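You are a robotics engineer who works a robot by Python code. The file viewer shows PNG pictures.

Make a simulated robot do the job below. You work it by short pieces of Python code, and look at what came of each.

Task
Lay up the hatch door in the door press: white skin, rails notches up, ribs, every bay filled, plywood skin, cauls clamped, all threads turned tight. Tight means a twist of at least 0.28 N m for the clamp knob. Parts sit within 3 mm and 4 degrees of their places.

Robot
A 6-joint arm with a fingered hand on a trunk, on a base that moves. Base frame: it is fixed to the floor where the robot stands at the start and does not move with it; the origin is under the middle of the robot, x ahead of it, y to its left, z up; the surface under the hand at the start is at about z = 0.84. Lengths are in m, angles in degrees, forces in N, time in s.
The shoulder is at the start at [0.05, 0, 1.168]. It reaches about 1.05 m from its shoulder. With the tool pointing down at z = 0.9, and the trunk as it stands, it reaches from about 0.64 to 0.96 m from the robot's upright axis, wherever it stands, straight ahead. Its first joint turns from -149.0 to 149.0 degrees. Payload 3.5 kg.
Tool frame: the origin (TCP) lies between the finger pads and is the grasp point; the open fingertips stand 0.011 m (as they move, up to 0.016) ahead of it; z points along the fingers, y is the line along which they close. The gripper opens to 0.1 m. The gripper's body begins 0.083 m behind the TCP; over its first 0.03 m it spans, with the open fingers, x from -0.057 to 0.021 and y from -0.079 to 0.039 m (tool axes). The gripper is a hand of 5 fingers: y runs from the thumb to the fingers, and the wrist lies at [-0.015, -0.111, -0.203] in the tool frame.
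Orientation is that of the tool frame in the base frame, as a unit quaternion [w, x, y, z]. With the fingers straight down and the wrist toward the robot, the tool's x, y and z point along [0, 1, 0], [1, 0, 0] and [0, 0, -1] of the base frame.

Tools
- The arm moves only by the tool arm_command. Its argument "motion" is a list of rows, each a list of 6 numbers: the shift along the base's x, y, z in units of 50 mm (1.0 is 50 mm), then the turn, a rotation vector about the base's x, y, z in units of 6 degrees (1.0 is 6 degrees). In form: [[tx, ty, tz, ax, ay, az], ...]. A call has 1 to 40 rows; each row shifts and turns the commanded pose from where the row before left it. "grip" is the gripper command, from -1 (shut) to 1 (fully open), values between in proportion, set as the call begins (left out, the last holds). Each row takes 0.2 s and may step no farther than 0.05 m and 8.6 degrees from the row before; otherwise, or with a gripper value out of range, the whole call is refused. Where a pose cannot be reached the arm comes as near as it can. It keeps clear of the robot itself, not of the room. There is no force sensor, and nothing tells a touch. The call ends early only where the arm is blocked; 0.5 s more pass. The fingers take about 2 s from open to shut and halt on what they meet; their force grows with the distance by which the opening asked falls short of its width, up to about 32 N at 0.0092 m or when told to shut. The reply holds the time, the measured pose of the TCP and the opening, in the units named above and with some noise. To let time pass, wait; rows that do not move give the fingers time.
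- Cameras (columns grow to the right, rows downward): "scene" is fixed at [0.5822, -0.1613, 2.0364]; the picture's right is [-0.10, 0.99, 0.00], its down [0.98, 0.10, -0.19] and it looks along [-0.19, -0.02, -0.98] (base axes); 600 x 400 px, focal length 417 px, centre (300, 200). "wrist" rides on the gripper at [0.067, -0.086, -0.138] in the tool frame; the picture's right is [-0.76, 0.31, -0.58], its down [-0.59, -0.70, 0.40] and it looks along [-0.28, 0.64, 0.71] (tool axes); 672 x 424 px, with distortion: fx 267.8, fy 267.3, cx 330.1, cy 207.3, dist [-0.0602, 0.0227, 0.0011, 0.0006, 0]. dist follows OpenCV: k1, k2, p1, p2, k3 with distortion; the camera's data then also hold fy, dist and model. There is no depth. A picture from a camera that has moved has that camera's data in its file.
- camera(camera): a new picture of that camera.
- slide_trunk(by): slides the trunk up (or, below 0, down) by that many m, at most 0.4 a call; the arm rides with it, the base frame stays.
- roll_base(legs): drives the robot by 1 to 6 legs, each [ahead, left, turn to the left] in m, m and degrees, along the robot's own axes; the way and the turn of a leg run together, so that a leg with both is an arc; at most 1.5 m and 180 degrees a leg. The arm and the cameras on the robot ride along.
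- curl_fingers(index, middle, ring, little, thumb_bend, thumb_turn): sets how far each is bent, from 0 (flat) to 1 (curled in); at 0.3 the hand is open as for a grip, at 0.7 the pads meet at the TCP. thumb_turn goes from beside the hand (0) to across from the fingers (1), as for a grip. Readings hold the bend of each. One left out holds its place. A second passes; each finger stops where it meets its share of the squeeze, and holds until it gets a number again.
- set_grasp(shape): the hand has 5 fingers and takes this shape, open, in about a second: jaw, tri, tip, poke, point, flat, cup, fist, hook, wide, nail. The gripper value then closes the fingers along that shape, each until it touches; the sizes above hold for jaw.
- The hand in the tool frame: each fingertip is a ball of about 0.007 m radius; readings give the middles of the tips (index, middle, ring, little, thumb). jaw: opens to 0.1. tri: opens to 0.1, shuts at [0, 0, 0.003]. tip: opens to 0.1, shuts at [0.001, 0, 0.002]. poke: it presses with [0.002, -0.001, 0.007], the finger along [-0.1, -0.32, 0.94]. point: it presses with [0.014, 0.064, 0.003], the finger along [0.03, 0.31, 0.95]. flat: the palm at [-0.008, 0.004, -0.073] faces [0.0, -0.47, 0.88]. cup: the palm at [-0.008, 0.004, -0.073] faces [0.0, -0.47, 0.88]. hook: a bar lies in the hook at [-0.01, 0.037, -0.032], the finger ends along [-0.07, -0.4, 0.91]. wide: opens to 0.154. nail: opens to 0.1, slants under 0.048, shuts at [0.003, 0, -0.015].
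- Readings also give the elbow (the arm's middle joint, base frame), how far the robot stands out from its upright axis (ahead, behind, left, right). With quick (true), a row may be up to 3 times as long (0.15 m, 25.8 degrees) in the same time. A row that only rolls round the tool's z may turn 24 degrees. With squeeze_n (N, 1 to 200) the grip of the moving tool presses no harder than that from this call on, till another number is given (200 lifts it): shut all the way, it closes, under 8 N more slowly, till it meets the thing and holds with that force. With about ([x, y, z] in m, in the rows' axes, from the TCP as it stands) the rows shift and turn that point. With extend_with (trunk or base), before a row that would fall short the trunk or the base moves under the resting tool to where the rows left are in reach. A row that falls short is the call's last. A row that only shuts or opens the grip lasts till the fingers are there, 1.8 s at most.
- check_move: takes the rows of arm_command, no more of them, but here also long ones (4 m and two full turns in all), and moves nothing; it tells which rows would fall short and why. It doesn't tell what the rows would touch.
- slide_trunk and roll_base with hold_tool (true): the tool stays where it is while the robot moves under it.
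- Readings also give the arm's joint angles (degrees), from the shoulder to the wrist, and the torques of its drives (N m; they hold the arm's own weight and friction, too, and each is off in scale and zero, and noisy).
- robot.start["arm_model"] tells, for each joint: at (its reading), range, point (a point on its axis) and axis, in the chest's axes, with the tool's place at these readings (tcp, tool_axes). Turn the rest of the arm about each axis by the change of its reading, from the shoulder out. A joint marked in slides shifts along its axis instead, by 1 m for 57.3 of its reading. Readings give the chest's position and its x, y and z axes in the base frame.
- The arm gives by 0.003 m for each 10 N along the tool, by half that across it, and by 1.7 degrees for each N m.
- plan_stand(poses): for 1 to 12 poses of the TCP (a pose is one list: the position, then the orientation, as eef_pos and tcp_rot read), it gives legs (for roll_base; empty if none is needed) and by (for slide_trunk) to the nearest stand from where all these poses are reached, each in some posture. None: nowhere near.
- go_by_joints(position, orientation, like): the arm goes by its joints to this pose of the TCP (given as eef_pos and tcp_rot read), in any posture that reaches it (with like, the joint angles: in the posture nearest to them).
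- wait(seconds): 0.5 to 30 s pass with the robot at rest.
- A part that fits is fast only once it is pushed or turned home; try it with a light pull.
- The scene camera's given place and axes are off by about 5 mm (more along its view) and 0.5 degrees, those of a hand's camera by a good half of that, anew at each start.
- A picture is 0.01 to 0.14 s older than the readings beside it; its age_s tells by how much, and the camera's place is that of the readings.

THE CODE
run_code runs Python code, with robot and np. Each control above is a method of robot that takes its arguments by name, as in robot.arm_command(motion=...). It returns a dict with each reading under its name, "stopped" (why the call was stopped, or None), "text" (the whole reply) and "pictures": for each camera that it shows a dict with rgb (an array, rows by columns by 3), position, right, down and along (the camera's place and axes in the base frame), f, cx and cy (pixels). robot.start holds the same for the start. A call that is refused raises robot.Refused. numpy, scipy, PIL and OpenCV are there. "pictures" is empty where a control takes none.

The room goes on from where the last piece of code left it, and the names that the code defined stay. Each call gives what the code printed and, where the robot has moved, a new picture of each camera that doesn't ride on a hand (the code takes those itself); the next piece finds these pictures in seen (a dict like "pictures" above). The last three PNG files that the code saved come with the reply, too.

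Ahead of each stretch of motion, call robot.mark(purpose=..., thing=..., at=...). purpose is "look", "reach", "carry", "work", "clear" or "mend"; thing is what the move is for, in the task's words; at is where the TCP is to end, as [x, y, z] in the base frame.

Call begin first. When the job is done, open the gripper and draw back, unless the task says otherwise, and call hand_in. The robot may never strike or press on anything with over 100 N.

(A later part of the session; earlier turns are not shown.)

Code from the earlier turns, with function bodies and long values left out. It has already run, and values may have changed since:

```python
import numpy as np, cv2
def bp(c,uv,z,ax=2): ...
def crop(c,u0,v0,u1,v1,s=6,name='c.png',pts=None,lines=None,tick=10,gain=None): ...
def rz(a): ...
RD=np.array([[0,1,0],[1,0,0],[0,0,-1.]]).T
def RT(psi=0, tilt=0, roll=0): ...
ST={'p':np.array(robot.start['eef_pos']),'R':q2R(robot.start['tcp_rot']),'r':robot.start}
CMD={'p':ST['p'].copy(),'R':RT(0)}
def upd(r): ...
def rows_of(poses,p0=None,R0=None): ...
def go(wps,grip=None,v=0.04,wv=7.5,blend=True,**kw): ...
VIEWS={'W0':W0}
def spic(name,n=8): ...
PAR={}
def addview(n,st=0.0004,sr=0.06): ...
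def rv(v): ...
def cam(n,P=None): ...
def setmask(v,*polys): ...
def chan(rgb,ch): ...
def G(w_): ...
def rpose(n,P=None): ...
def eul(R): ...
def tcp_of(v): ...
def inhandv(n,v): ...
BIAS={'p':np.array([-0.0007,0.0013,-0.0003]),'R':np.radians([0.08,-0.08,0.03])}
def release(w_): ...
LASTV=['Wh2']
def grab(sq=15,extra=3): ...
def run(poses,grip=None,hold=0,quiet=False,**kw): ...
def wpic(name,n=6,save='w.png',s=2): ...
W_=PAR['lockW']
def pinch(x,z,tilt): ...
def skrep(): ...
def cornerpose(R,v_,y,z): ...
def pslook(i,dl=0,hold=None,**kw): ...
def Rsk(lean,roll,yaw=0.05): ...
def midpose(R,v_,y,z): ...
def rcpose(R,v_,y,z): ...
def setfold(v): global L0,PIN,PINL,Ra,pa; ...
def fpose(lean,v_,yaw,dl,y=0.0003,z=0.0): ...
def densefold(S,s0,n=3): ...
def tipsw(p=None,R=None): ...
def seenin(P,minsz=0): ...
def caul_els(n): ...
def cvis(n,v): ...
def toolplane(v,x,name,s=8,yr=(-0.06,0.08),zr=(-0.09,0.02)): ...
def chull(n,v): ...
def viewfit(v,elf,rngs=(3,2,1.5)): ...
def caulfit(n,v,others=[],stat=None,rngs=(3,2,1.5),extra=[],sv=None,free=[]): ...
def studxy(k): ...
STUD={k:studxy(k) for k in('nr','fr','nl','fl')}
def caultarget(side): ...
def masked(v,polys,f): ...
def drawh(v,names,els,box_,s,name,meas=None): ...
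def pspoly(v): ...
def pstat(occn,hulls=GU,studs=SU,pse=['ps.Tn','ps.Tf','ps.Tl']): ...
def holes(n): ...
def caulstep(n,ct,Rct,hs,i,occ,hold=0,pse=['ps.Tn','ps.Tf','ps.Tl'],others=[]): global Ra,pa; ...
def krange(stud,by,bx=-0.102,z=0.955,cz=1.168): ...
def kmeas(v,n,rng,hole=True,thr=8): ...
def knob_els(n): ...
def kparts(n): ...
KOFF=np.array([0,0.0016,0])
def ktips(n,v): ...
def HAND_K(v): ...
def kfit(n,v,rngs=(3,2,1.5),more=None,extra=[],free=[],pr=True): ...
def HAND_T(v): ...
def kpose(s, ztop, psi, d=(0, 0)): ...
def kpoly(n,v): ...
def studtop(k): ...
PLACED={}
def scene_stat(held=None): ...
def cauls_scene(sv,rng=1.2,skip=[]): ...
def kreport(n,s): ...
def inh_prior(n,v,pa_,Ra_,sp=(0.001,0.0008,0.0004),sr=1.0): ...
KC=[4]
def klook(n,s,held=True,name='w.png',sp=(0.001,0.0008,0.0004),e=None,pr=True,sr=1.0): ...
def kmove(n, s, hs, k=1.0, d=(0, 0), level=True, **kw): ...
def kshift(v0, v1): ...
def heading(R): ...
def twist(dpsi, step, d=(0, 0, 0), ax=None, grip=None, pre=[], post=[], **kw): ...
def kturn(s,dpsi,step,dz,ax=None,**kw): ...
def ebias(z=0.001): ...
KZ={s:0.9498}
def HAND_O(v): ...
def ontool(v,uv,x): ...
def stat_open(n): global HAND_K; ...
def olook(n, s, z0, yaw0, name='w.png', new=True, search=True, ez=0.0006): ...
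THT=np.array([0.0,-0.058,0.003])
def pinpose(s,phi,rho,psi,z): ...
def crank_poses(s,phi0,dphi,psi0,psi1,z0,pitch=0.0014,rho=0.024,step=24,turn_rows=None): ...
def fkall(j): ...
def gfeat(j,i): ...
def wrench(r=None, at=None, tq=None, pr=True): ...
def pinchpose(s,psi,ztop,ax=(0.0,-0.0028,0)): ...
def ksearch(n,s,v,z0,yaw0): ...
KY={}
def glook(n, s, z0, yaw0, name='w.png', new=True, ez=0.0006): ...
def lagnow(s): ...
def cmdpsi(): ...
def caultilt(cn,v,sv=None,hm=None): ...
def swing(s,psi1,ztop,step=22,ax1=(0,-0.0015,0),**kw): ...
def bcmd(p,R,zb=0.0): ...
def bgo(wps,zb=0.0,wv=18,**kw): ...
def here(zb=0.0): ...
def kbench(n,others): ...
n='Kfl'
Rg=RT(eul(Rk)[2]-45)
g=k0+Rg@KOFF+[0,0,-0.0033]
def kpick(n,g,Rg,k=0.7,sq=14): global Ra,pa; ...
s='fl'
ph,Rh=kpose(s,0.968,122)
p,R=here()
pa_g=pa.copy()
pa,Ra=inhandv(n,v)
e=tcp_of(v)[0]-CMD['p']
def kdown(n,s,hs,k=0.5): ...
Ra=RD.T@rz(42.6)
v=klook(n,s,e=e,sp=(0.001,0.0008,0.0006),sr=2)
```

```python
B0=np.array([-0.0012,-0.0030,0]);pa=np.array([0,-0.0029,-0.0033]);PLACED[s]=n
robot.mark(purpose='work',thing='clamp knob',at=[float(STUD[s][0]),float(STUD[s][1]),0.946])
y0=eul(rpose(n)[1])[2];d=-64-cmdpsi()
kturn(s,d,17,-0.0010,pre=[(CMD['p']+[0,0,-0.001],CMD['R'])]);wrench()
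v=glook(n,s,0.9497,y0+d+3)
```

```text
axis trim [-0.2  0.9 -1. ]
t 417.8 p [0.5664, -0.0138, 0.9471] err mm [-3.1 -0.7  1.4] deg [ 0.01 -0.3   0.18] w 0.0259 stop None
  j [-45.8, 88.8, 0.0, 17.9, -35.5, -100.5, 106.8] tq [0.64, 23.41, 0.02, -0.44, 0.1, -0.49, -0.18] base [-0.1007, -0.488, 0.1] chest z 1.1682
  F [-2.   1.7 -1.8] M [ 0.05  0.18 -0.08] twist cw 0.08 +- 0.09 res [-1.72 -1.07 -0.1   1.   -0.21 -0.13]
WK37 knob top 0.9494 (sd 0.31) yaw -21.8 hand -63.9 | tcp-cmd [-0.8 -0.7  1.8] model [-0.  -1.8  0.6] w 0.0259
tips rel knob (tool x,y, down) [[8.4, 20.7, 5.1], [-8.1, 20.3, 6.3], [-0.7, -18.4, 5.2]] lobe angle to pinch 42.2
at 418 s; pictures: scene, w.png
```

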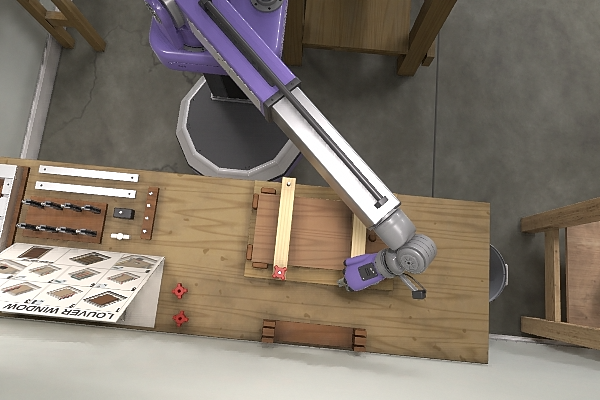

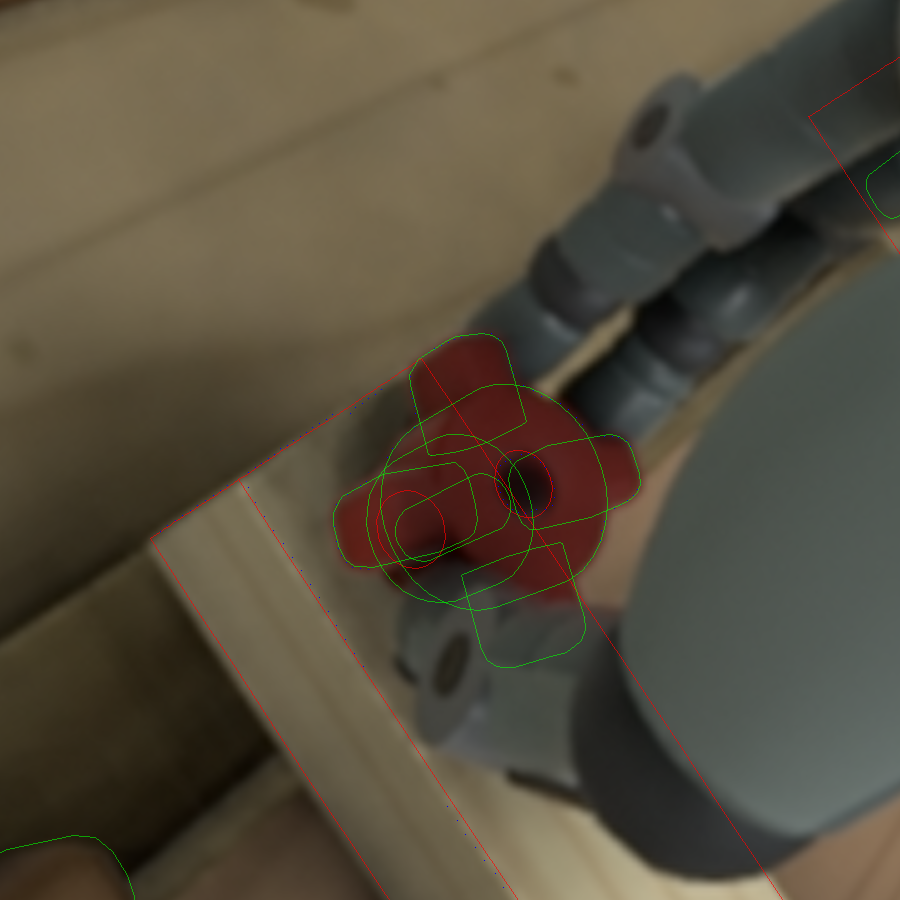

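```python
PITCH=0.00165
def to_crank(s,ztop,psi1):
    psi0=cmdpsi();phi=psi0+180;phi+=((KY[s]+45-phi+45)%90)-45;p0=CMD['p'].copy();o=[]
    p1,R1=pinpose(s,phi,0.0225,psi0,ztop-0.007);dl=p1-p0;N=max(10,4+int(np.ceil(abs(psi1-psi0)/8.3)))
    for i in range(N):
        f=[0,0.04,0.14,0.26,0.38,0.5,0.63,0.76,0.88,1][min(i,9)];a=psi0+(psi1-psi0)*max(0,i-3)/(N-4)
        p,R=pinpose(s,phi,0.0225,a,ztop-0.007);o.append((p-(1-f)*(rz(a-psi0)@dl),R))
    return phi,o
phi,P0=to_crank(s,0.9494,-14)
P1=[pinpose(s,phi-6,0.0195,-8,0.9494-0.007)]+crank_poses(s,phi-6,-564,-8,55,0.9494-0.007,pitch=PITCH,rho=0.0178,step=24,turn_rows=20)
print(phi,len(P0),len(P1),np.abs(np.array(rows_of(P0+P1))).max(0))
robot.mark(purpose='work',thing='clamp knob',at=[float(x) for x in P1[-1][0]])
run(P0+P1,grip=1.0);phi-=570;psi=55;print(ST['r']['fingertips'][4]);wrench(at=THT)
v=olook(n,s,0.9470,KY[s]-570+14)
```

```text
113.22 11 25 [0.16363832 0.20006111 0.00285703 0.05169128 0.03048179 1.19047327]
t 425.5 p [0.6017, 0.0188, 0.9418] err mm [-0.7 -1.1 -0.5] deg [ 0.43 -0.16  0.5 ] w 0.0979 stop None
  j [-34.0, 88.2, 0.0, 13.9, 16.2, -53.8, -26.7] tq [1.43, 23.06, -0.04, -1.83, 1.14, 0.31, 0.11] base [-0.1007, -0.488, 0.1] chest z 1.1682
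[-0.0016, -0.0606, 0.0009]
  F [-1.9  0.3 -0.1] M [0.06 0.17 0.09] twist cw -0.09 +- 0.10 res [-0.93 -0.47 -1.28  0.5  -0.52  0.16]
WK38 knob top 0.9477 (sd 0.28) yaw 141.6 xy [-0. -0.] | thumb rho 20.6 phi -93.5 off valley -10.0 depth 7.1 | tcp-cmd [-2.2 -2.2 -0. ] model [-2.8 -2.5  0.6]
at 426 s; pictures: scene, w.png
```

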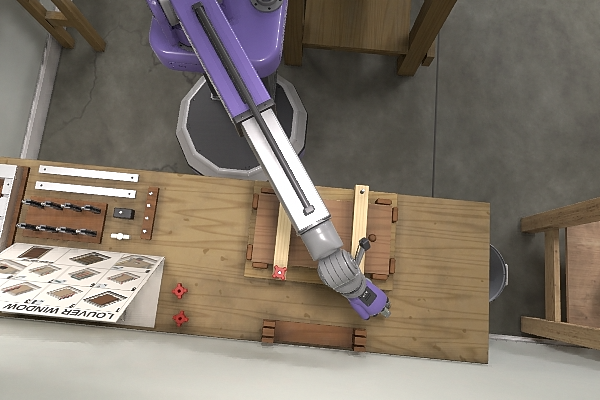

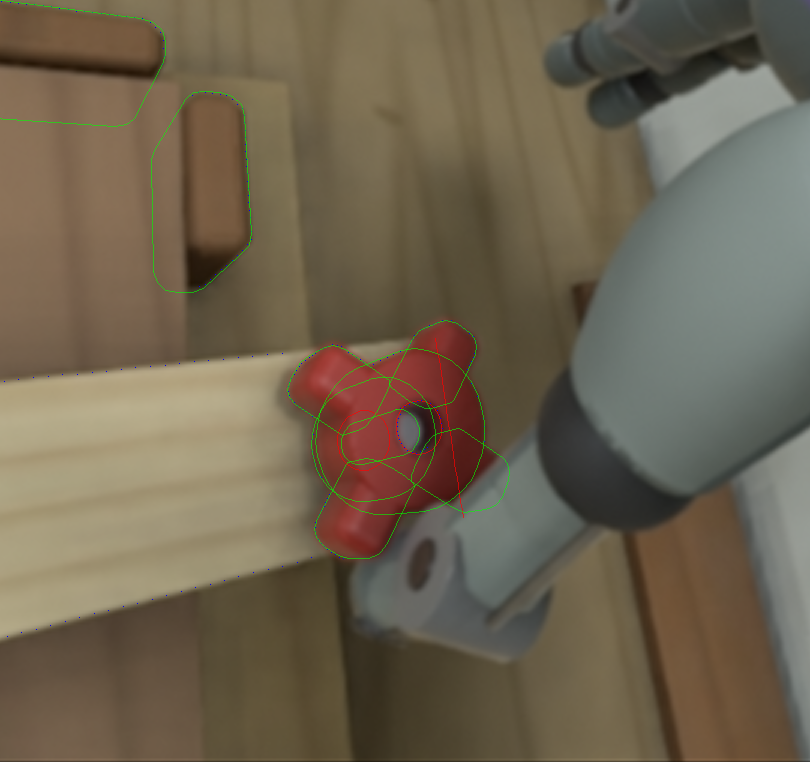

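```python
KY[s]=eul(rpose(n)[1])[2]
P1=crank_poses(s,phi,-360,55,55,0.9477-0.0068,pitch=0.0015,rho=0.0178,step=24)
robot.mark(purpose='work',thing='clamp knob',at=[float(x) for x in P1[-1][0]])
run(P1);print(ST['r']['fingertips'][4]);wrench(at=THT)
v=olook(n,s,0.9462,KY[s]);KY[s]=eul(rpose(n)[1])[2]
```

```text
t 429.8 p [0.6005, 0.0166, 0.9422] err mm [-1.9 -3.3  0.3] deg [ 0.32 -0.13  0.28] w 0.0998 stop None
  j [-34.1, 88.3, 0.0, 13.8, 15.9, -53.8, -26.3] tq [0.13, 23.18, 0.08, 0.13, 1.7, 0.75, 0.34] base [-0.1006, -0.4881, 0.1] chest z 1.1681
[-0.0089, -0.061, 0.0013]
  F [-1.4  3.1 -0.3] M [0.15 0.19 0.  ] twist cw -0.00 +- 0.10 res [-2.23 -0.3   0.64  1.07 -0.09  0.39]
WK39 knob top 0.9474 (sd 0.28) yaw 111.7 xy [0. 0.] | thumb rho 26.0 phi -82.8 off valley 30.4 depth 6.4 | tcp-cmd [-3.1 -3.   1.2] model [-2.8 -2.5  0.6]
at 430 s; pictures: scene, w.png
```

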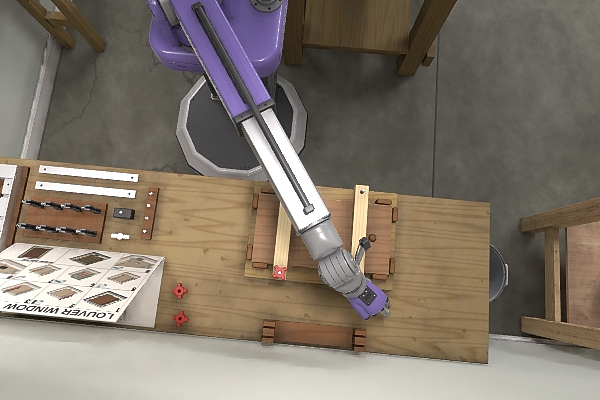

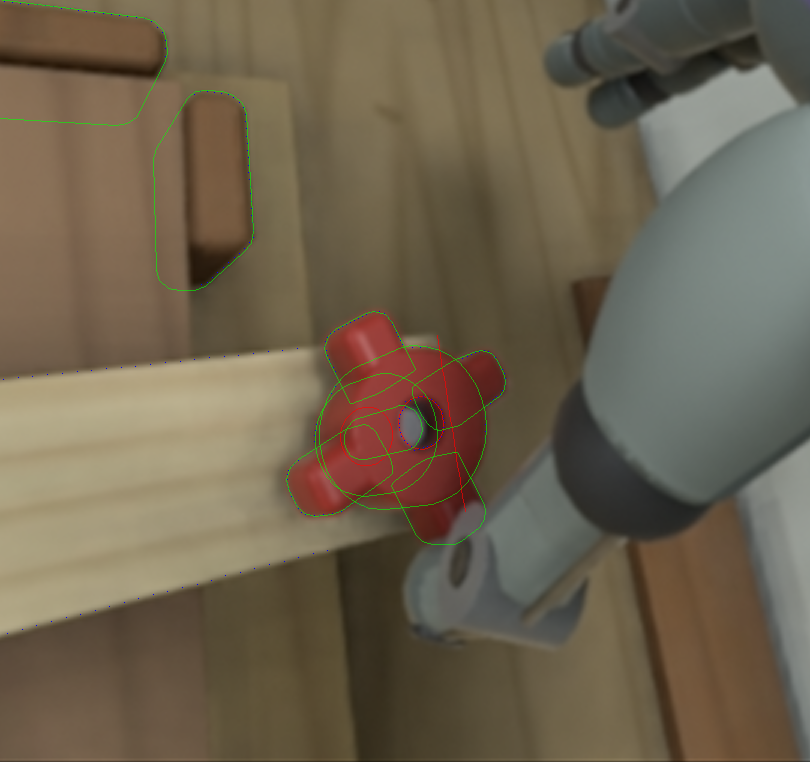

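```python
KZ[s]=0.9474;pg,Rg=pinchpose(s,KY[s]-45,KZ[s],(0,-0.0022,0))
robot.mark(purpose='reach',thing='clamp knob',at=[float(x) for x in pg])
run([pinpose(s,-94,0.029,55,KZ[s]-0.007),pinpose(s,-98,0.040,59,KZ[s]-0.007),pinpose(s,-105,0.050,63,KZ[s]-0.007),(pg,Rg)],quiet=True)
v=olook(n,s,KZ[s],KY[s],name='a.png');yw=eul(rpose(n)[1])[2];print(yw,KY[s])
assert abs((yw-KY[s]+45)%90-45)<12
grab(14,extra=0);wrench()
robot.mark(purpose='work',thing='clamp knob',at=[float(STUD[s][0]),float(STUD[s][1]),0.943])
d=-64-cmdpsi();kturn(s,d,19,0.0015*d/360);wrench()
v=glook(n,s,0.9468,KY[s]+d+3)
```

```text
WK40 knob top 0.9474 (sd 0.25) yaw 102.9 xy [ 0.1 -0. ] | thumb rho 55.1 phi -115.0 off valley 7.1 depth 7.5 | tcp-cmd [-4.3 -1.6  0.5] model [-2.8 -2.9  0.6]
102.93 111.74
grab t 436.1 w 0.0341 tips [[0.008, 0.0298, 0.0052], [-0.0096, 0.0136, 0.0032], [0.0008, -0.02, 0.0024]] bend [0.5, 0.65, 1.0, 1.0, 0.59, 1.0]
  F [2.3 3.1 3.1] M [ 0.14 -0.24 -0.21] twist cw 0.21 +- 0.10 res [-0.61  2.65  3.19  0.56  1.5   0.08]
  axis trim [ 0.3  0.7 -0.5]
t 438.0 p [0.5684, -0.0112, 0.9436] err mm [-1.1  1.9  0.8] deg [-0.35 -0.26  0.31] w 0.0199 stop None
  j [-45.9, 88.6, 0.0, 18.0, -35.7, -100.5, 106.9] tq [4.03, 21.27, 0.21, -6.02, -0.88, -2.54, -0.35] base [-0.1006, -0.4879, 0.1] chest z 1.167
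  F [-3.7 -5.1 -1.5] M [-0.34  0.37 -0.3 ] twist cw 0.30 +- 0.09 res [ 1.67 -3.24 -5.61  0.03 -2.26 -0.3 ]
WK41 knob top 0.9469 (sd 0.30) yaw -41.3 hand -63.8 | tcp-cmd [0.7 2.  1.6] model [-0.  -1.8  0.6] w 0.0199
tips rel knob (tool x,y, down) [[10.7, 25.1, 6.7], [-7.7, 13.4, 7.8], [4.6, -18.1, 5.6]] lobe angle to pinch 22.5
at 438 s; pictures: scene, a.png, w.png
```

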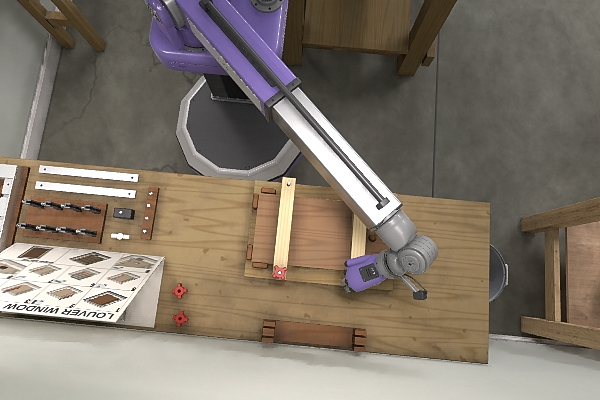

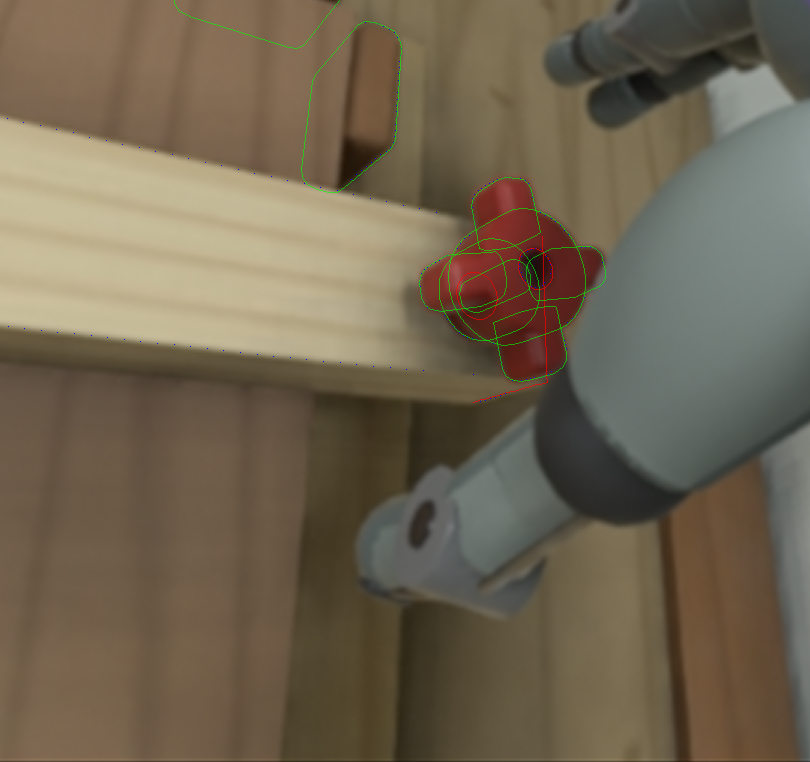

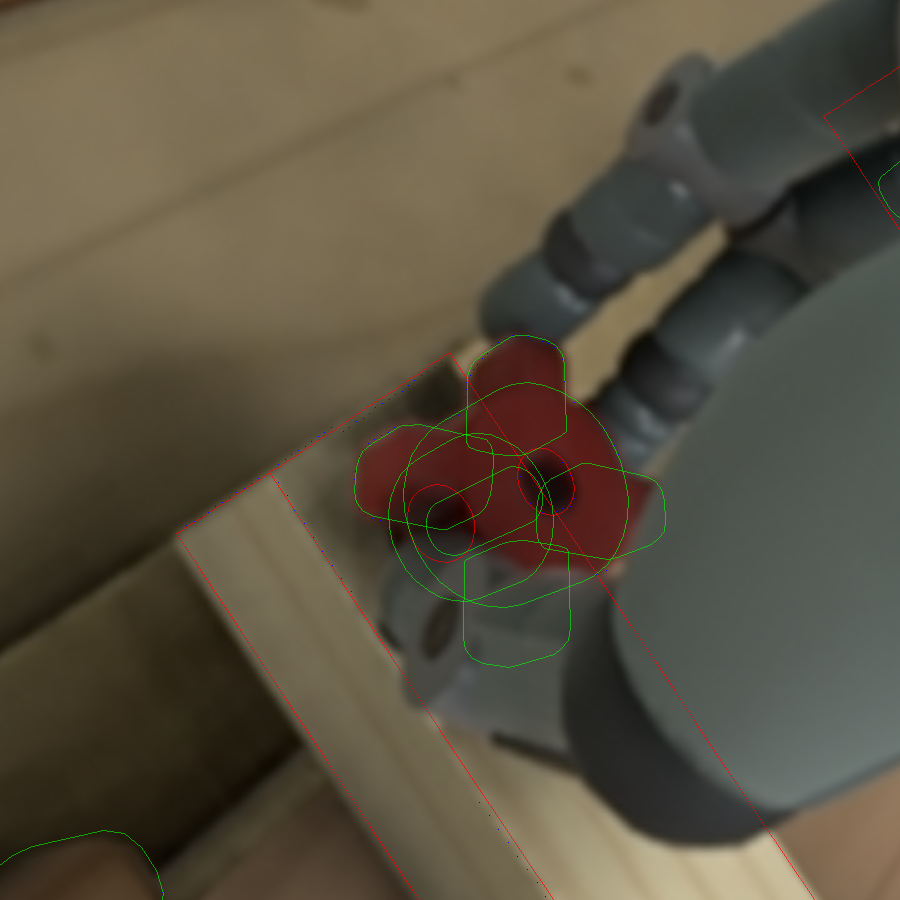

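```python
LOG=[]
def regrip(s,psi1,ztop,sq=14,look=True,ax1=(0,-0.0022,0)):
    n=PLACED[s];robot.mark(purpose='reach',thing='clamp knob',at=[float(STUD[s][0]),float(STUD[s][1]),float(ztop-0.0035)])
    r=robot.arm_command(motion=[[0.]*6],grip=G(0.049));upd(r);swing(s,psi1,ztop,ax1=ax1);LOG.append(('free',ST['r']))
    if look: glook(n,s,ztop,KY[s],name='a.png')
    r=robot.arm_command(motion=[[0.]*6],grip=-1,squeeze_n=sq);upd(r);print('  pinch t',r['time_s'],'w',r['gripper_width'],[r['fingertips'][i] for i in(0,1,4)]);wrench()
def stroke(s,d,ztop,step=19,dz=None,run_=True):
    n=PLACED[s];robot.mark(purpose='work',thing='clamp knob',at=[float(STUD[s][0]),float(STUD[s][1]),float(ztop-0.0035)])
    kturn(s,d,step,0.0015*d/360 if dz is None else dz,quiet=True);LOG.append(('run' if run_ else 'tight',ST['r']));print('  t',ST['r']['time_s'],'j',ST['r']['joint angles'],[ST['r']['fingertips'][i] for i in(0,1,4)]);w=wrench()
    glook(n,s,ztop,KY[s]+d+(2 if run_ else -d*0.4));return w
regrip(s,116,0.9469)
stroke(s,-180,0.9462)
```

```text
WK42 knob top 0.9469 (sd 0.29) yaw -38.2 hand 116.2 | tcp-cmd [-3.8 -3.2  0.8] model [-2.4 -4.2  0.6] w 0.0503
tips rel knob (tool x,y, down) [[10.1, 35.5, 7.5], [-8.4, 35.5, 7.8], [1.1, -29.1, 6.7]] lobe angle to pinch 25.6
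  pinch t 445.1 w 0.0273 [[0.0092, 0.0189, 0.0033], [-0.009, 0.01, 0.0027], [0.0031, -0.0243, 0.0021]]
  F [ 2.9 -2.1  1.8] M [-0.1  -0.12 -0.02] twist cw 0.02 +- 0.09 res [ 2.49  2.26  1.35 -0.71  0.41 -0.11]
  axis trim [-0.3  0.6 -0.8]
  t 447.5 j [-45.7, 88.4, 0.0, 17.9, -36.0, -100.3, 106.8] [[0.01, 0.0192, 0.0041], [-0.0063, 0.0091, 0.0036], [0.0045, -0.0229, 0.0015]]
  F [-5.9  6.2 -3. ] M [0.25 0.12 0.  ] twist cw -0.00 +- 0.09 res [-6.35 -1.22  0.27  2.52  0.19 -0.23]
WK43 knob top 0.9466 (sd 0.30) yaw -216.4 hand -63.9 | tcp-cmd [ 1.1 -2.9  1.5] model [-0.  -1.8  0.6] w 0.0212
tips rel knob (tool x,y, down) [[10.6, 23.8, 6.9], [-5.7, 13.7, 6.6], [5.0, -18.3, 4.7]] lobe angle to pinch 27.5
at 448 s; pictures: scene, a.png, w.png
```

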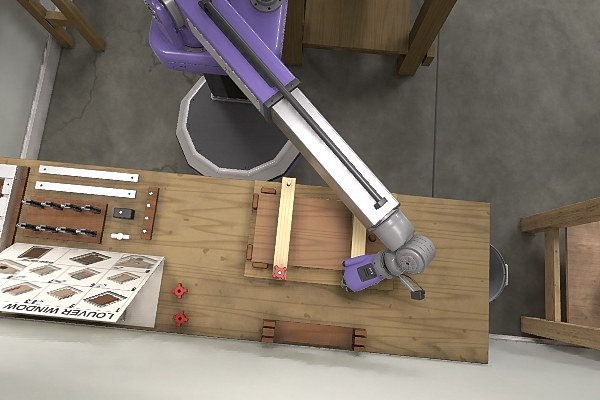

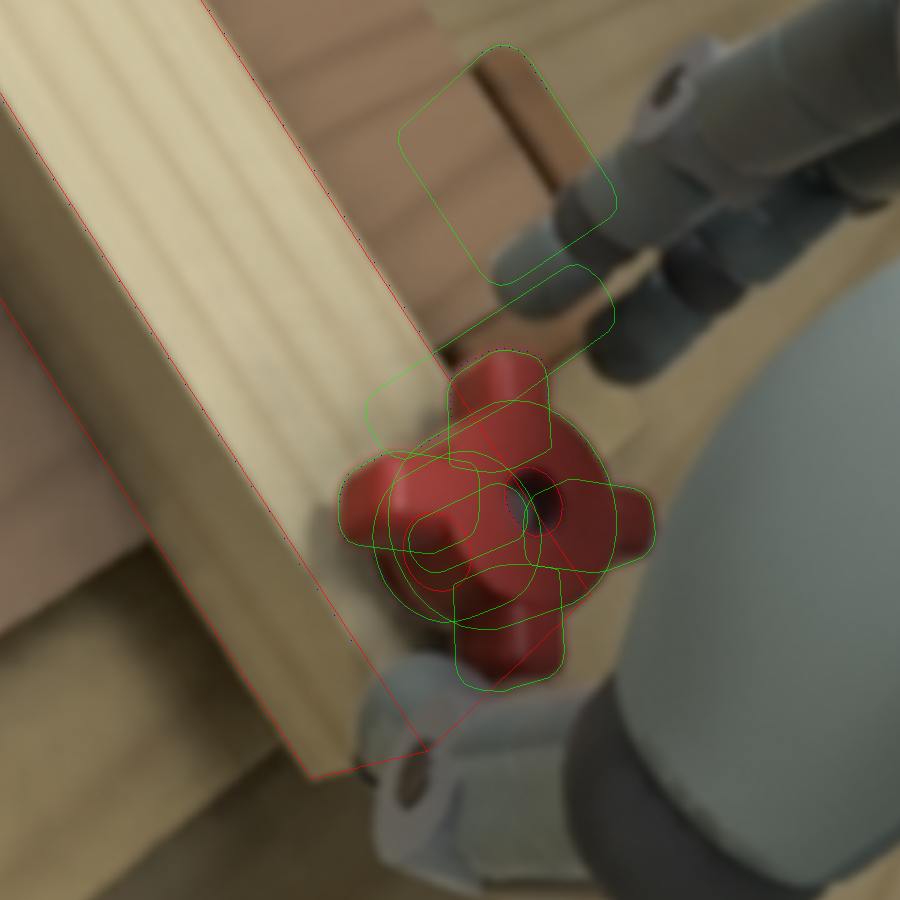

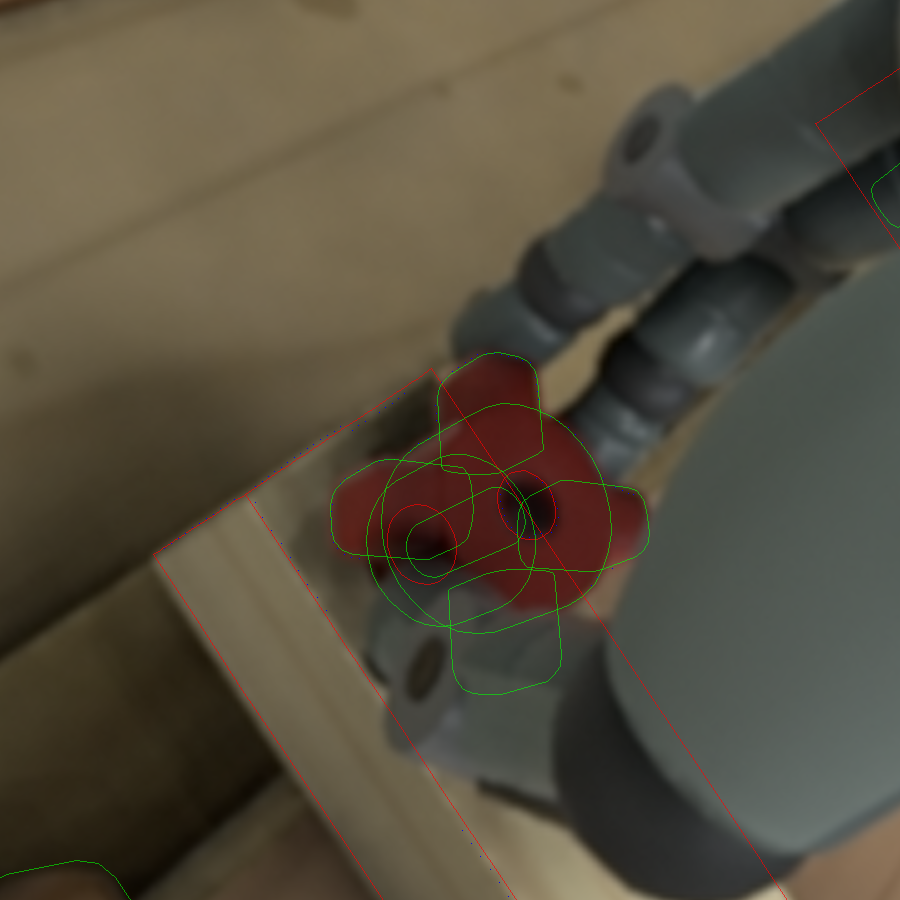

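```python
KZ[s]=0.9463
p,R=here();robot.mark(purpose='clear',thing='clamp knob',at=[float(p[0]),float(p[1]),0.97])
release(0.040)
B0=np.array([-0.0012,-0.0030,0])
n='Knr';k0,Rk=rpose(n);Rg=RT(eul(Rk)[2]-45);g=k0+Rg@KOFF+[0,0,-0.0033]
robot.mark(purpose='reach',thing='clamp knob',at=[float(x) for x in g])
bgo([(p+[0,0,0.024],R,0.012),([0.585,-0.09,0.982],RT(-58),0.04),([0.61,-0.27,0.98],RT(-46),0.046),(g+[-0.008,0.03,0.075],Rg,0.04),(g+[-0.001,0.002,0.042],Rg,0.028),(g+[0,0,0.022],Rg,0.014)],zb=-0.0006,wv=8.3)
v=kbench(n,['Kfr']);wrench()
```

```text
t 449.1 w 0.0426
t 452.8 p [0.6428, -0.484, 0.8806] err mm [-2.6 -0.9  0.5] deg [-0.4  -0.36  0.28] w 0.0404 stop None
  j [-5.5, 82.0, 0.0, 6.9, -28.4, -55.4, 51.0] tq [2.37, 18.77, 0.06, -2.69, -0.59, 0.5, -0.01] base [-0.1007, -0.4879, 0.1] chest z 1.1677
n 226 med|r| 0.128 out 0.013
tcp [ 0.6439 -0.4841  0.8801] - cmd [-1.5 -1.   0.1] [-0.49 -0.49 -0.04] view [ 0.8 -1.1 -2.1] sd [0.34 0.38 0.29]
tips rel knob (tool x,y, down) [[7.9, 26.9, -16.0], [-7.4, 27.3, -15.3], [-0.7, -26.6, -16.5]] lobe angle to pinch 45.3
  vs model [-0.8  0.5  0.1]
  F [-0.  -0.  -0.2] M [-0.07  0.02 -0.1 ] twist cw 0.10 +- 0.10 res [ 0.01 -0.23  0.01 -0.09 -0.12  0.04]
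at 453 s; pictures: scene, w.png
```

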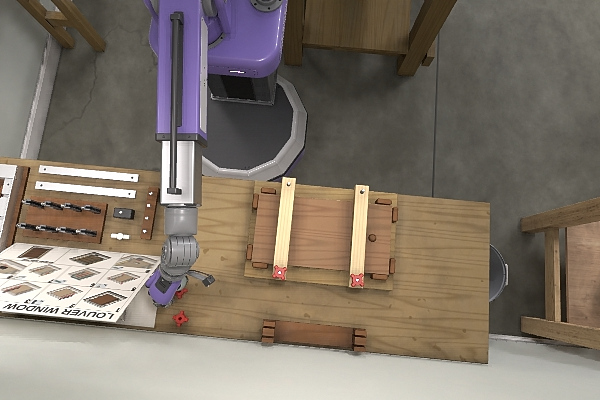

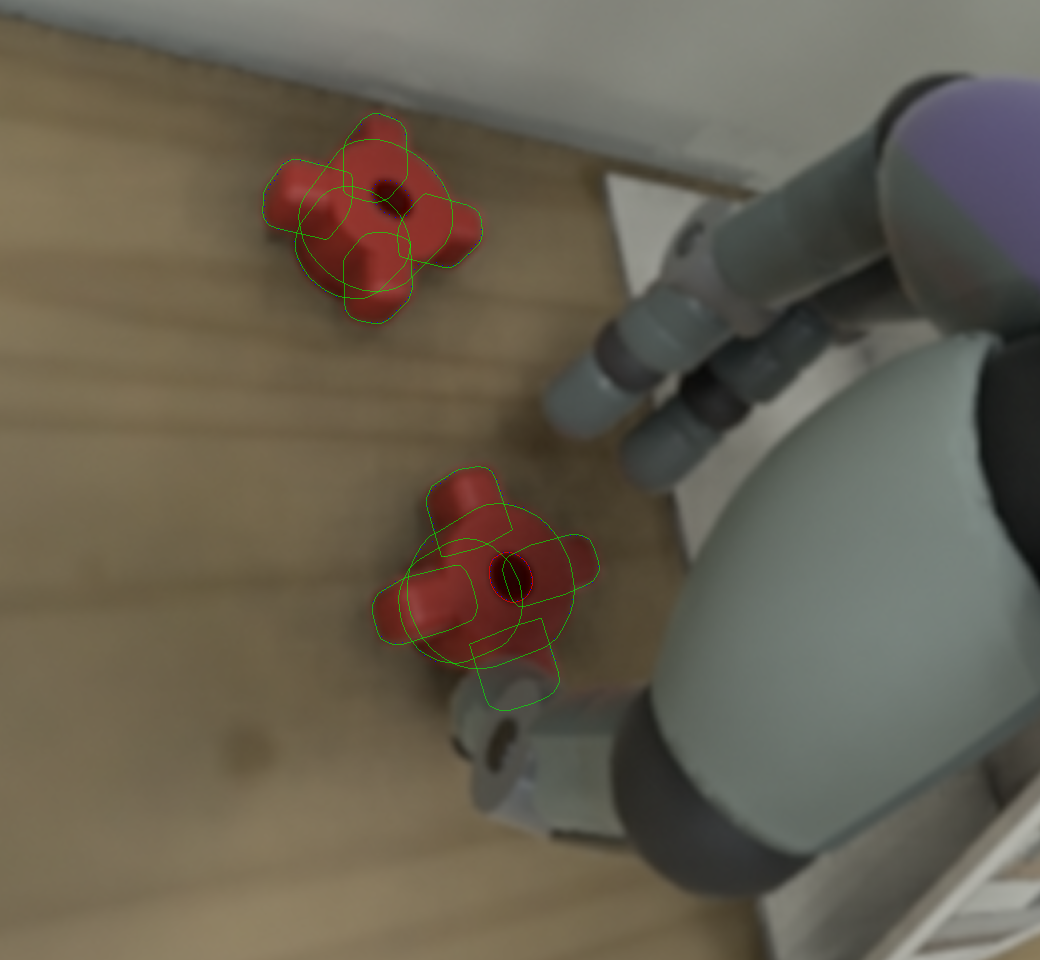

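```python
q=bp(cam(v),np.array([[180+607/4,120+175/4],[180+690/4,120+555/4],[180+757/4,120+900/4]]),0.839);print(np.round(q,4))
assert q[:,1].max()<-0.546
kpick(n,g,Rg)
assert 0.021<ST['r']['gripper_width']<0.030 and abs(pa[0])<0.002
s='nl';Ra=RD.T@rz(eul(RD@Ra)[2]);ph,Rh=kpose(s,0.969,166);p,R=here()
robot.mark(purpose='carry',thing='clamp knob',at=[float(ph[0]),float(ph[1]),0.947])
W_=[(p+[0,0.003,0.022],R,0.012),([0.61,-0.40,0.95],RT(-15),0.035),([0.54,-0.27,0.99],RT(45),0.035),([0.43,-0.12,0.99],RT(105),0.035),(ph+[0.015,-0.015,0.014],RT(155),0.03),(ph,Rh,0.012)]
bgo(W_,zb=0.0008,wv=8.4)
v=klook(n,s,e=ebias());wrench()
```

```text
[[ 0.749  -0.5467  0.839 ]
 [ 0.6502 -0.5458  0.839 ]
 [ 0.58   -0.5431  0.839 ]]
Traceback (most recent call last):
  File "code229", line 2, in <module>
    assert q[:,1].max()<-0.546
           ^^^^^^^^^^^^^^^^^^^
AssertionError
at 453 s; pictures: none, as the robot has not moved
```

```python
t,R=tcp_of('WK4');c=cam('SK4')
for nm,uv,dz in[('little mcp',(230+552/8,200+638/8),0.08),('little edge',(230+572/8,200+640/8),0.08),('side mid',(230+480/8,200+735/8),0.10),('ring mcp',(230+535/8,200+562/8),0.075),('middle pip',(230+505/8,200+487/8),0.035),('index mcp',(230+420/8,200+463/8),0.072)]:
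    q=bp(c,np.array([uv]),t[2]+dz)[0];L=R.T@(q-t);print(nm,np.round(L*1e3,1),'-> y now',round(float((tcp_of(v)[0]+tcp_of(v)[1]@L)[1]),4))
print(np.round(bp(cam('SK1'),np.array([[164.5,257],[160.5,290],[156,326]]),0.84),3))
crop(VIEWS[v],330,150,672,424,s=3,name='a.png',tick=50,gain=0.7);spic('tmps');crop(VIEWS['tmps'],130,230,220,335,s=9,name='s.png',tick=20)
```

```text
little mcp [-52.6  21.5 -80.1] -> y now -0.539
little edge [-57.3  25.  -80.1] -> y now -0.5448
side mid [ -55.7  -11.7 -100.4] -> y now -0.5223
ring mcp [-34.3  34.1 -74.9] -> y now -0.5314
middle pip [-12.   44.7 -34.7] -> y now -0.5194
index mcp [ 10.   32.4 -71.7] -> y now -0.4941
[[ 0.557 -0.543  0.84 ]
 [ 0.648 -0.539  0.84 ]
 [ 0.744 -0.537  0.84 ]]
at 453 s; pictures: a.png, s.png
```

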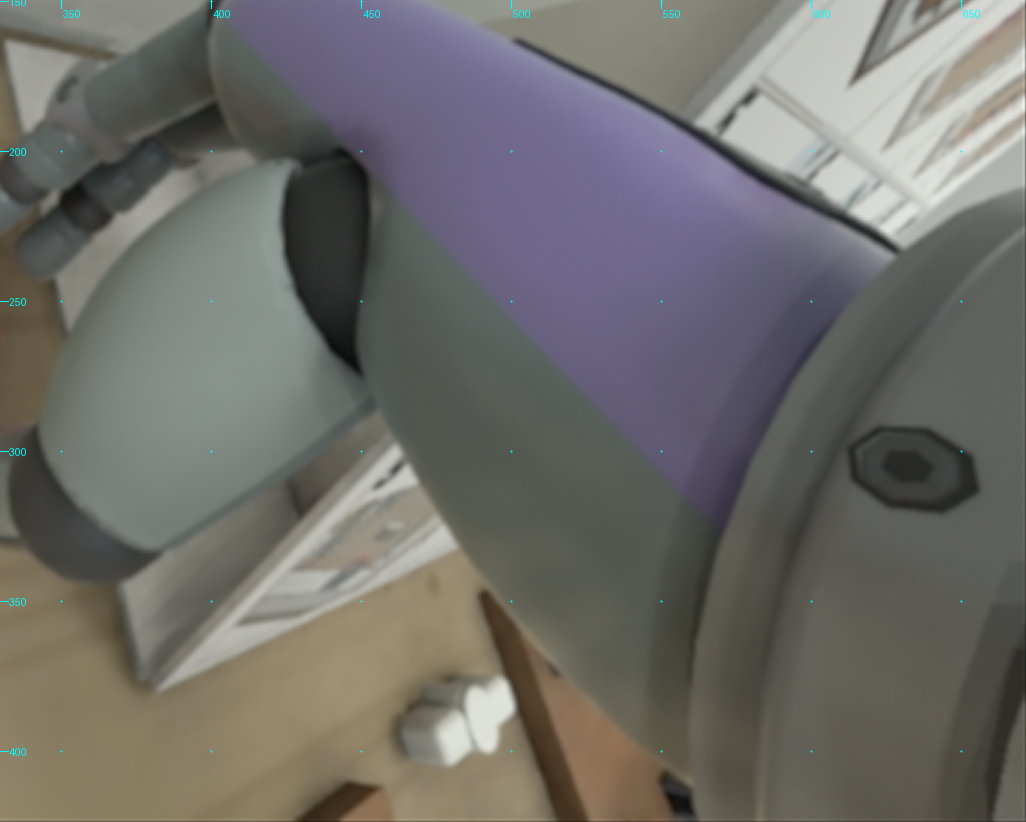

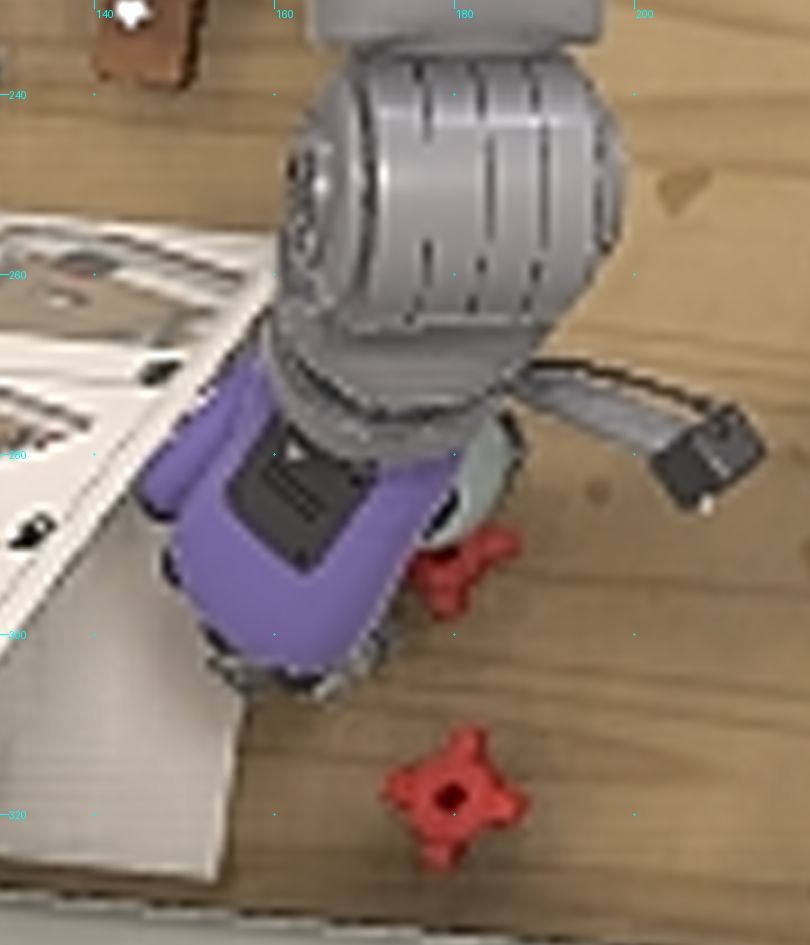

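```python
a,b=VIEWS['SK30']['rgb'],VIEWS['tmps']['rgb']
def shiftof(a,b,u0,v0,u1,v1):
    A,B=[chan(x,'L')[v0:v1,u0:u1].astype(np.float32) for x in(a,b)];W_=np.eye(2,3,dtype=np.float32);cv2.findTransformECC(A,B,W_,cv2.MOTION_TRANSLATION,(3,60,1e-6),None,3);return np.round(W_[:,2],2)
print(shiftof(a,b,90,250,135,320),shiftof(a,b,10,245,70,310),shiftof(a,b,125,305,165,332),shiftof(VIEWS['S0']['rgb'],b,90,250,135,320))
```

```text
[ 0.01 -0.01] [0.01 0.  ] [-0.54  0.44] [ 0.02 -0.01]
at 453 s; pictures: none, as the robot has not moved
```

```python
Rg2=RT(-40);Rg2=rv(-Rg2[:,1]*np.radians(2))@Rg2;g2=k0+Rg2@(KOFF+[0.002,0,0])+[0,0,-0.0033]
kpick(n,g2,Rg2)
assert 0.019<ST['r']['gripper_width']<0.030 and abs(pa[0])<0.003
s='nl';Ra=RD.T@rz(eul(RD@Ra)[2]);ph,Rh=kpose(s,0.969,166);p,R=here()
robot.mark(purpose='carry',thing='clamp knob',at=[float(ph[0]),float(ph[1]),0.947])
W_=[(p+[0,0.006,0.02],R,0.012),([0.615,-0.41,0.94],RT(-25),0.035),([0.54,-0.27,0.99],RT(40),0.035),([0.43,-0.12,0.99],RT(105),0.035),(ph+[0.015,-0.015,0.014],RT(155),0.03),(ph,Rh,0.012)]
bgo(W_,zb=0.0008,wv=8.4)
v=klook(n,s,e=ebias(),sr=2);wrench()
```

```text
t 453.8 p [0.6451, -0.4829, 0.8575] err mm [-1.9 -0.9 -0.1] deg [-0.03 -0.27 -0.  ] w 0.0404 stop None
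  j [-6.8, 80.1, 0.0, 7.9, -32.5, -58.3, 58.2] tq [2.4, 19.53, -0.02, -3.3, -0.6, 0.45, -0.12] base [-0.1007, -0.4879, 0.1] chest z 1.1677
grab t 455.7 w 0.0253 tips [[0.0079, 0.0197, 0.0039], [-0.0079, 0.0183, 0.0038], [0.0004, -0.0201, 0.0022]] bend [0.59, 0.62, 0.99, 1.0, 0.6, 1.0]
n 80 med|r| 0.240 out 0.0
Knr [ 0.6422 -0.4848  0.8612] rpy [-0.64  1.87  5.14] | in hand [-3.7 -1.5 -3.5] [ 0.81  0.58 45.42] view [ 0.9 -0.6 -0.2] sd [0.09 0.15 0.19] [0.6 0.6 0.3]
tips rel knob (tool x,y, down) [[11.4, 21.2, 7.8], [-4.4, 19.8, 7.1], [3.9, -18.6, 5.9]] lobe angle to pinch 45.4
Traceback (most recent call last):
  File "code232", line 3, in <module>
    assert 0.019<ST['r']['gripper_width']<0.030 and abs(pa[0])<0.003
           ^^^^^^^^^^^^^^^^^^^^^^^^^^^^^^^^^^^^^^^^^^^^^^^^^^^^^^^^^
AssertionError
at 456 s; pictures: scene, a.png
```

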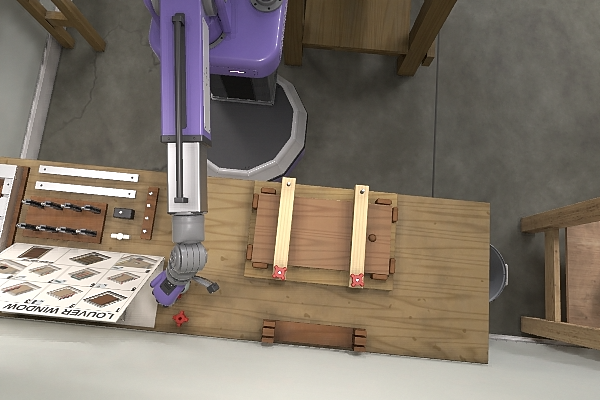

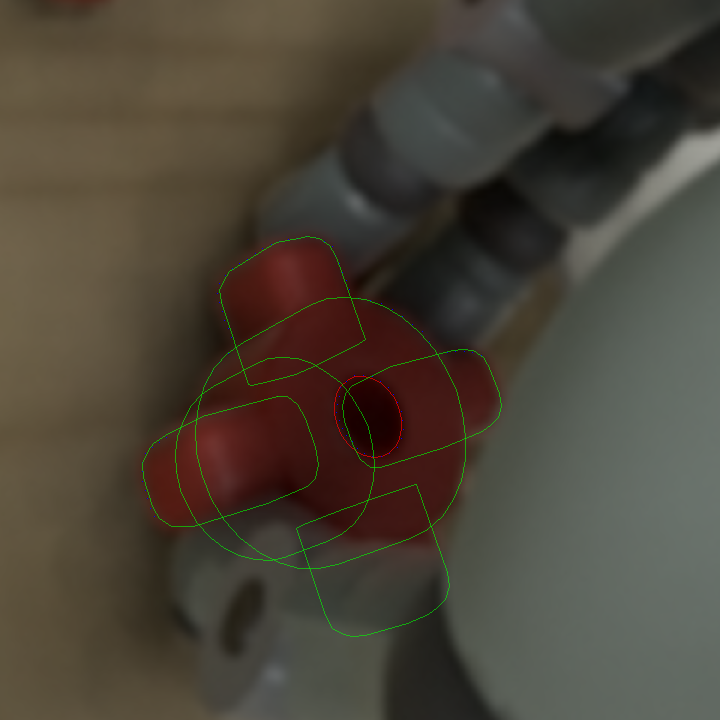

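```python
s='nl';Ra=RD.T@rz(eul(RD@Ra)[2]);ph,Rh=kpose(s,0.970,166);p,R=here()
robot.mark(purpose='carry',thing='clamp knob',at=[float(ph[0]),float(ph[1]),0.947])
W_=[(p+[0,0.006,0.02],R,0.012),([0.615,-0.41,0.94],RT(-25),0.035),([0.54,-0.27,0.99],RT(40),0.035),([0.43,-0.12,0.99],RT(105),0.035),(ph+[0.015,-0.015,0.014],RT(155),0.03),(ph,Rh,0.012)]
bgo(W_,zb=0.0008,wv=8.4)
v=klook(n,s,e=ebias(),sp=(0.002,0.0015,0.0005),sr=2);wrench()
```

```text
t 461.9 p [0.3282, -0.0117, 0.9667] err mm [-3.2 -0.7  1. ] deg [0.32 0.41 0.17] w 0.0246 stop None
  j [-43.2, 90.2, 0.0, 11.1, 33.0, -109.1, -117.2] tq [2.71, 20.46, 0.07, -0.2, 1.21, -0.66, -0.04] base [-0.1007, -0.4879, 0.1] chest z 1.1681
n 220 med|r| 0.125 out 0.005
Knr [ 0.3323 -0.0112  0.9705] rpy [   0.42    0.97 -148.77] | in hand [-3.9 -1.8 -4.4] [ 1.14  1.12 45.36] view [ 0.2 -2.  -1.4] sd [0.31 0.24 0.47] [0.5 0.5 0.3]
  knob bottom - stud top [0.  1.2 6.9] top [-0.4  1.1 28.6] rpy [   0.42    0.97 -148.77]
tips rel knob (tool x,y, down) [[12.7, 22.9, 8.6], [-6.0, 20.0, 7.9], [4.3, -18.2, 6.8]] lobe angle to pinch 45.3
  tcp-cmd [-1.9 -3.6  0.4]
  F [-0.  -0.5  0.6] M [ 0.06  0.06 -0.03] twist cw 0.03 +- 0.09 res [ 0.35  0.03 -0.35  0.12 -0.12  0.01]
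at 462 s; pictures: scene, w.png
```

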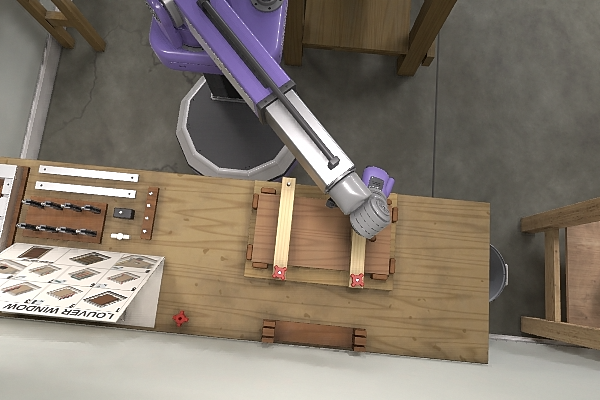

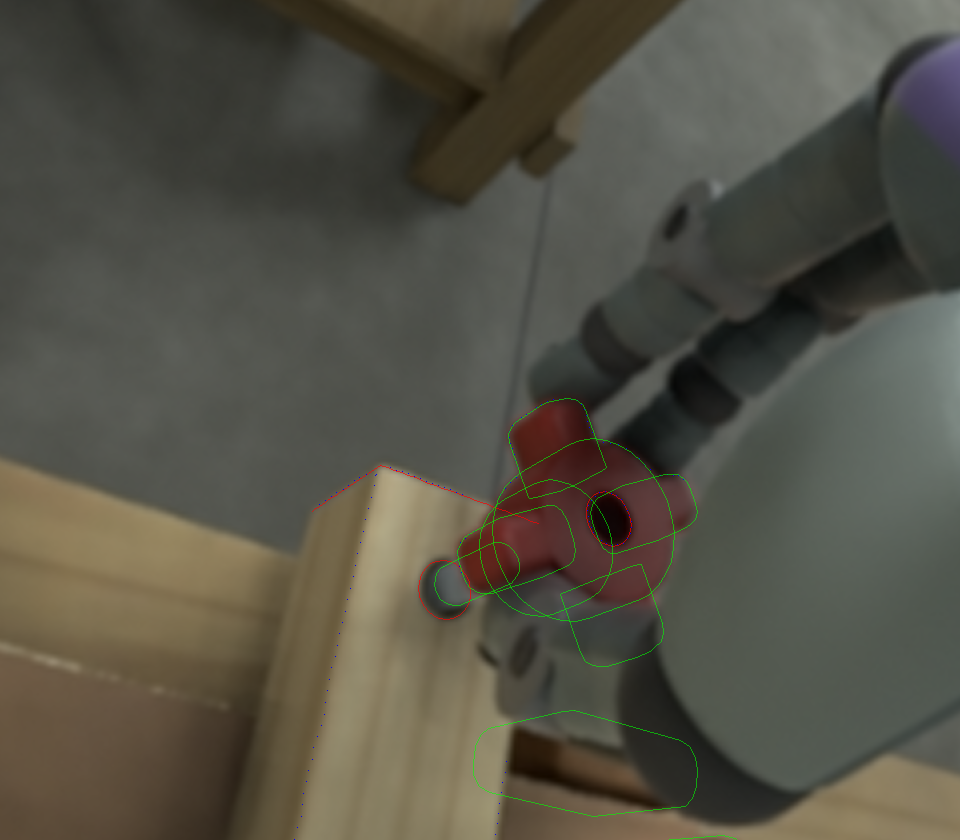

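```python
pa,Ra=inhandv(n,v);Ra=RD.T@rz(eul(RD@Ra)[2]);e=tcp_of(v)[0]-CMD['p']
kmove(n,s,[(0.0016,0.004)],k=0.8,level=False)
v=klook(n,s,e=e,sr=2)
```

```text
t 462.7 p [0.328, -0.0138, 0.9595] err mm [-3.4 -1.9 -0.8] deg [ 0.3   0.25 -0.08] w 0.0246 stop None
  j [-43.2, 89.7, 0.0, 11.0, 33.0, -108.7, -117.4] tq [2.19, 20.76, -0.13, 0.32, 1.06, -0.54, 0.01] base [-0.1007, -0.4879, 0.1] chest z 1.1681
n 215 med|r| 0.113 out 0.0
Knr [ 0.3317 -0.013   0.9654] rpy [   0.32    0.97 -149.08] | in hand [-3.7 -2.1 -4.9] [ 1.05  1.24 45.17] view [-0.5 -2.3 -0.3] sd [0.3  0.22 0.43] [0.6 0.5 0.3]
  knob bottom - stud top [-0.6 -0.6  1.9] top [-1.  -0.7 23.5] rpy [   0.32    0.97 -149.08]
tips rel knob (tool x,y, down) [[12.5, 23.3, 9.1], [-6.3, 20.4, 8.4], [4.0, -17.9, 7.3]] lobe angle to pinch 45.2
  tcp-cmd [-2.7 -4.1  0.2]
at 463 s; pictures: scene, w.png
```

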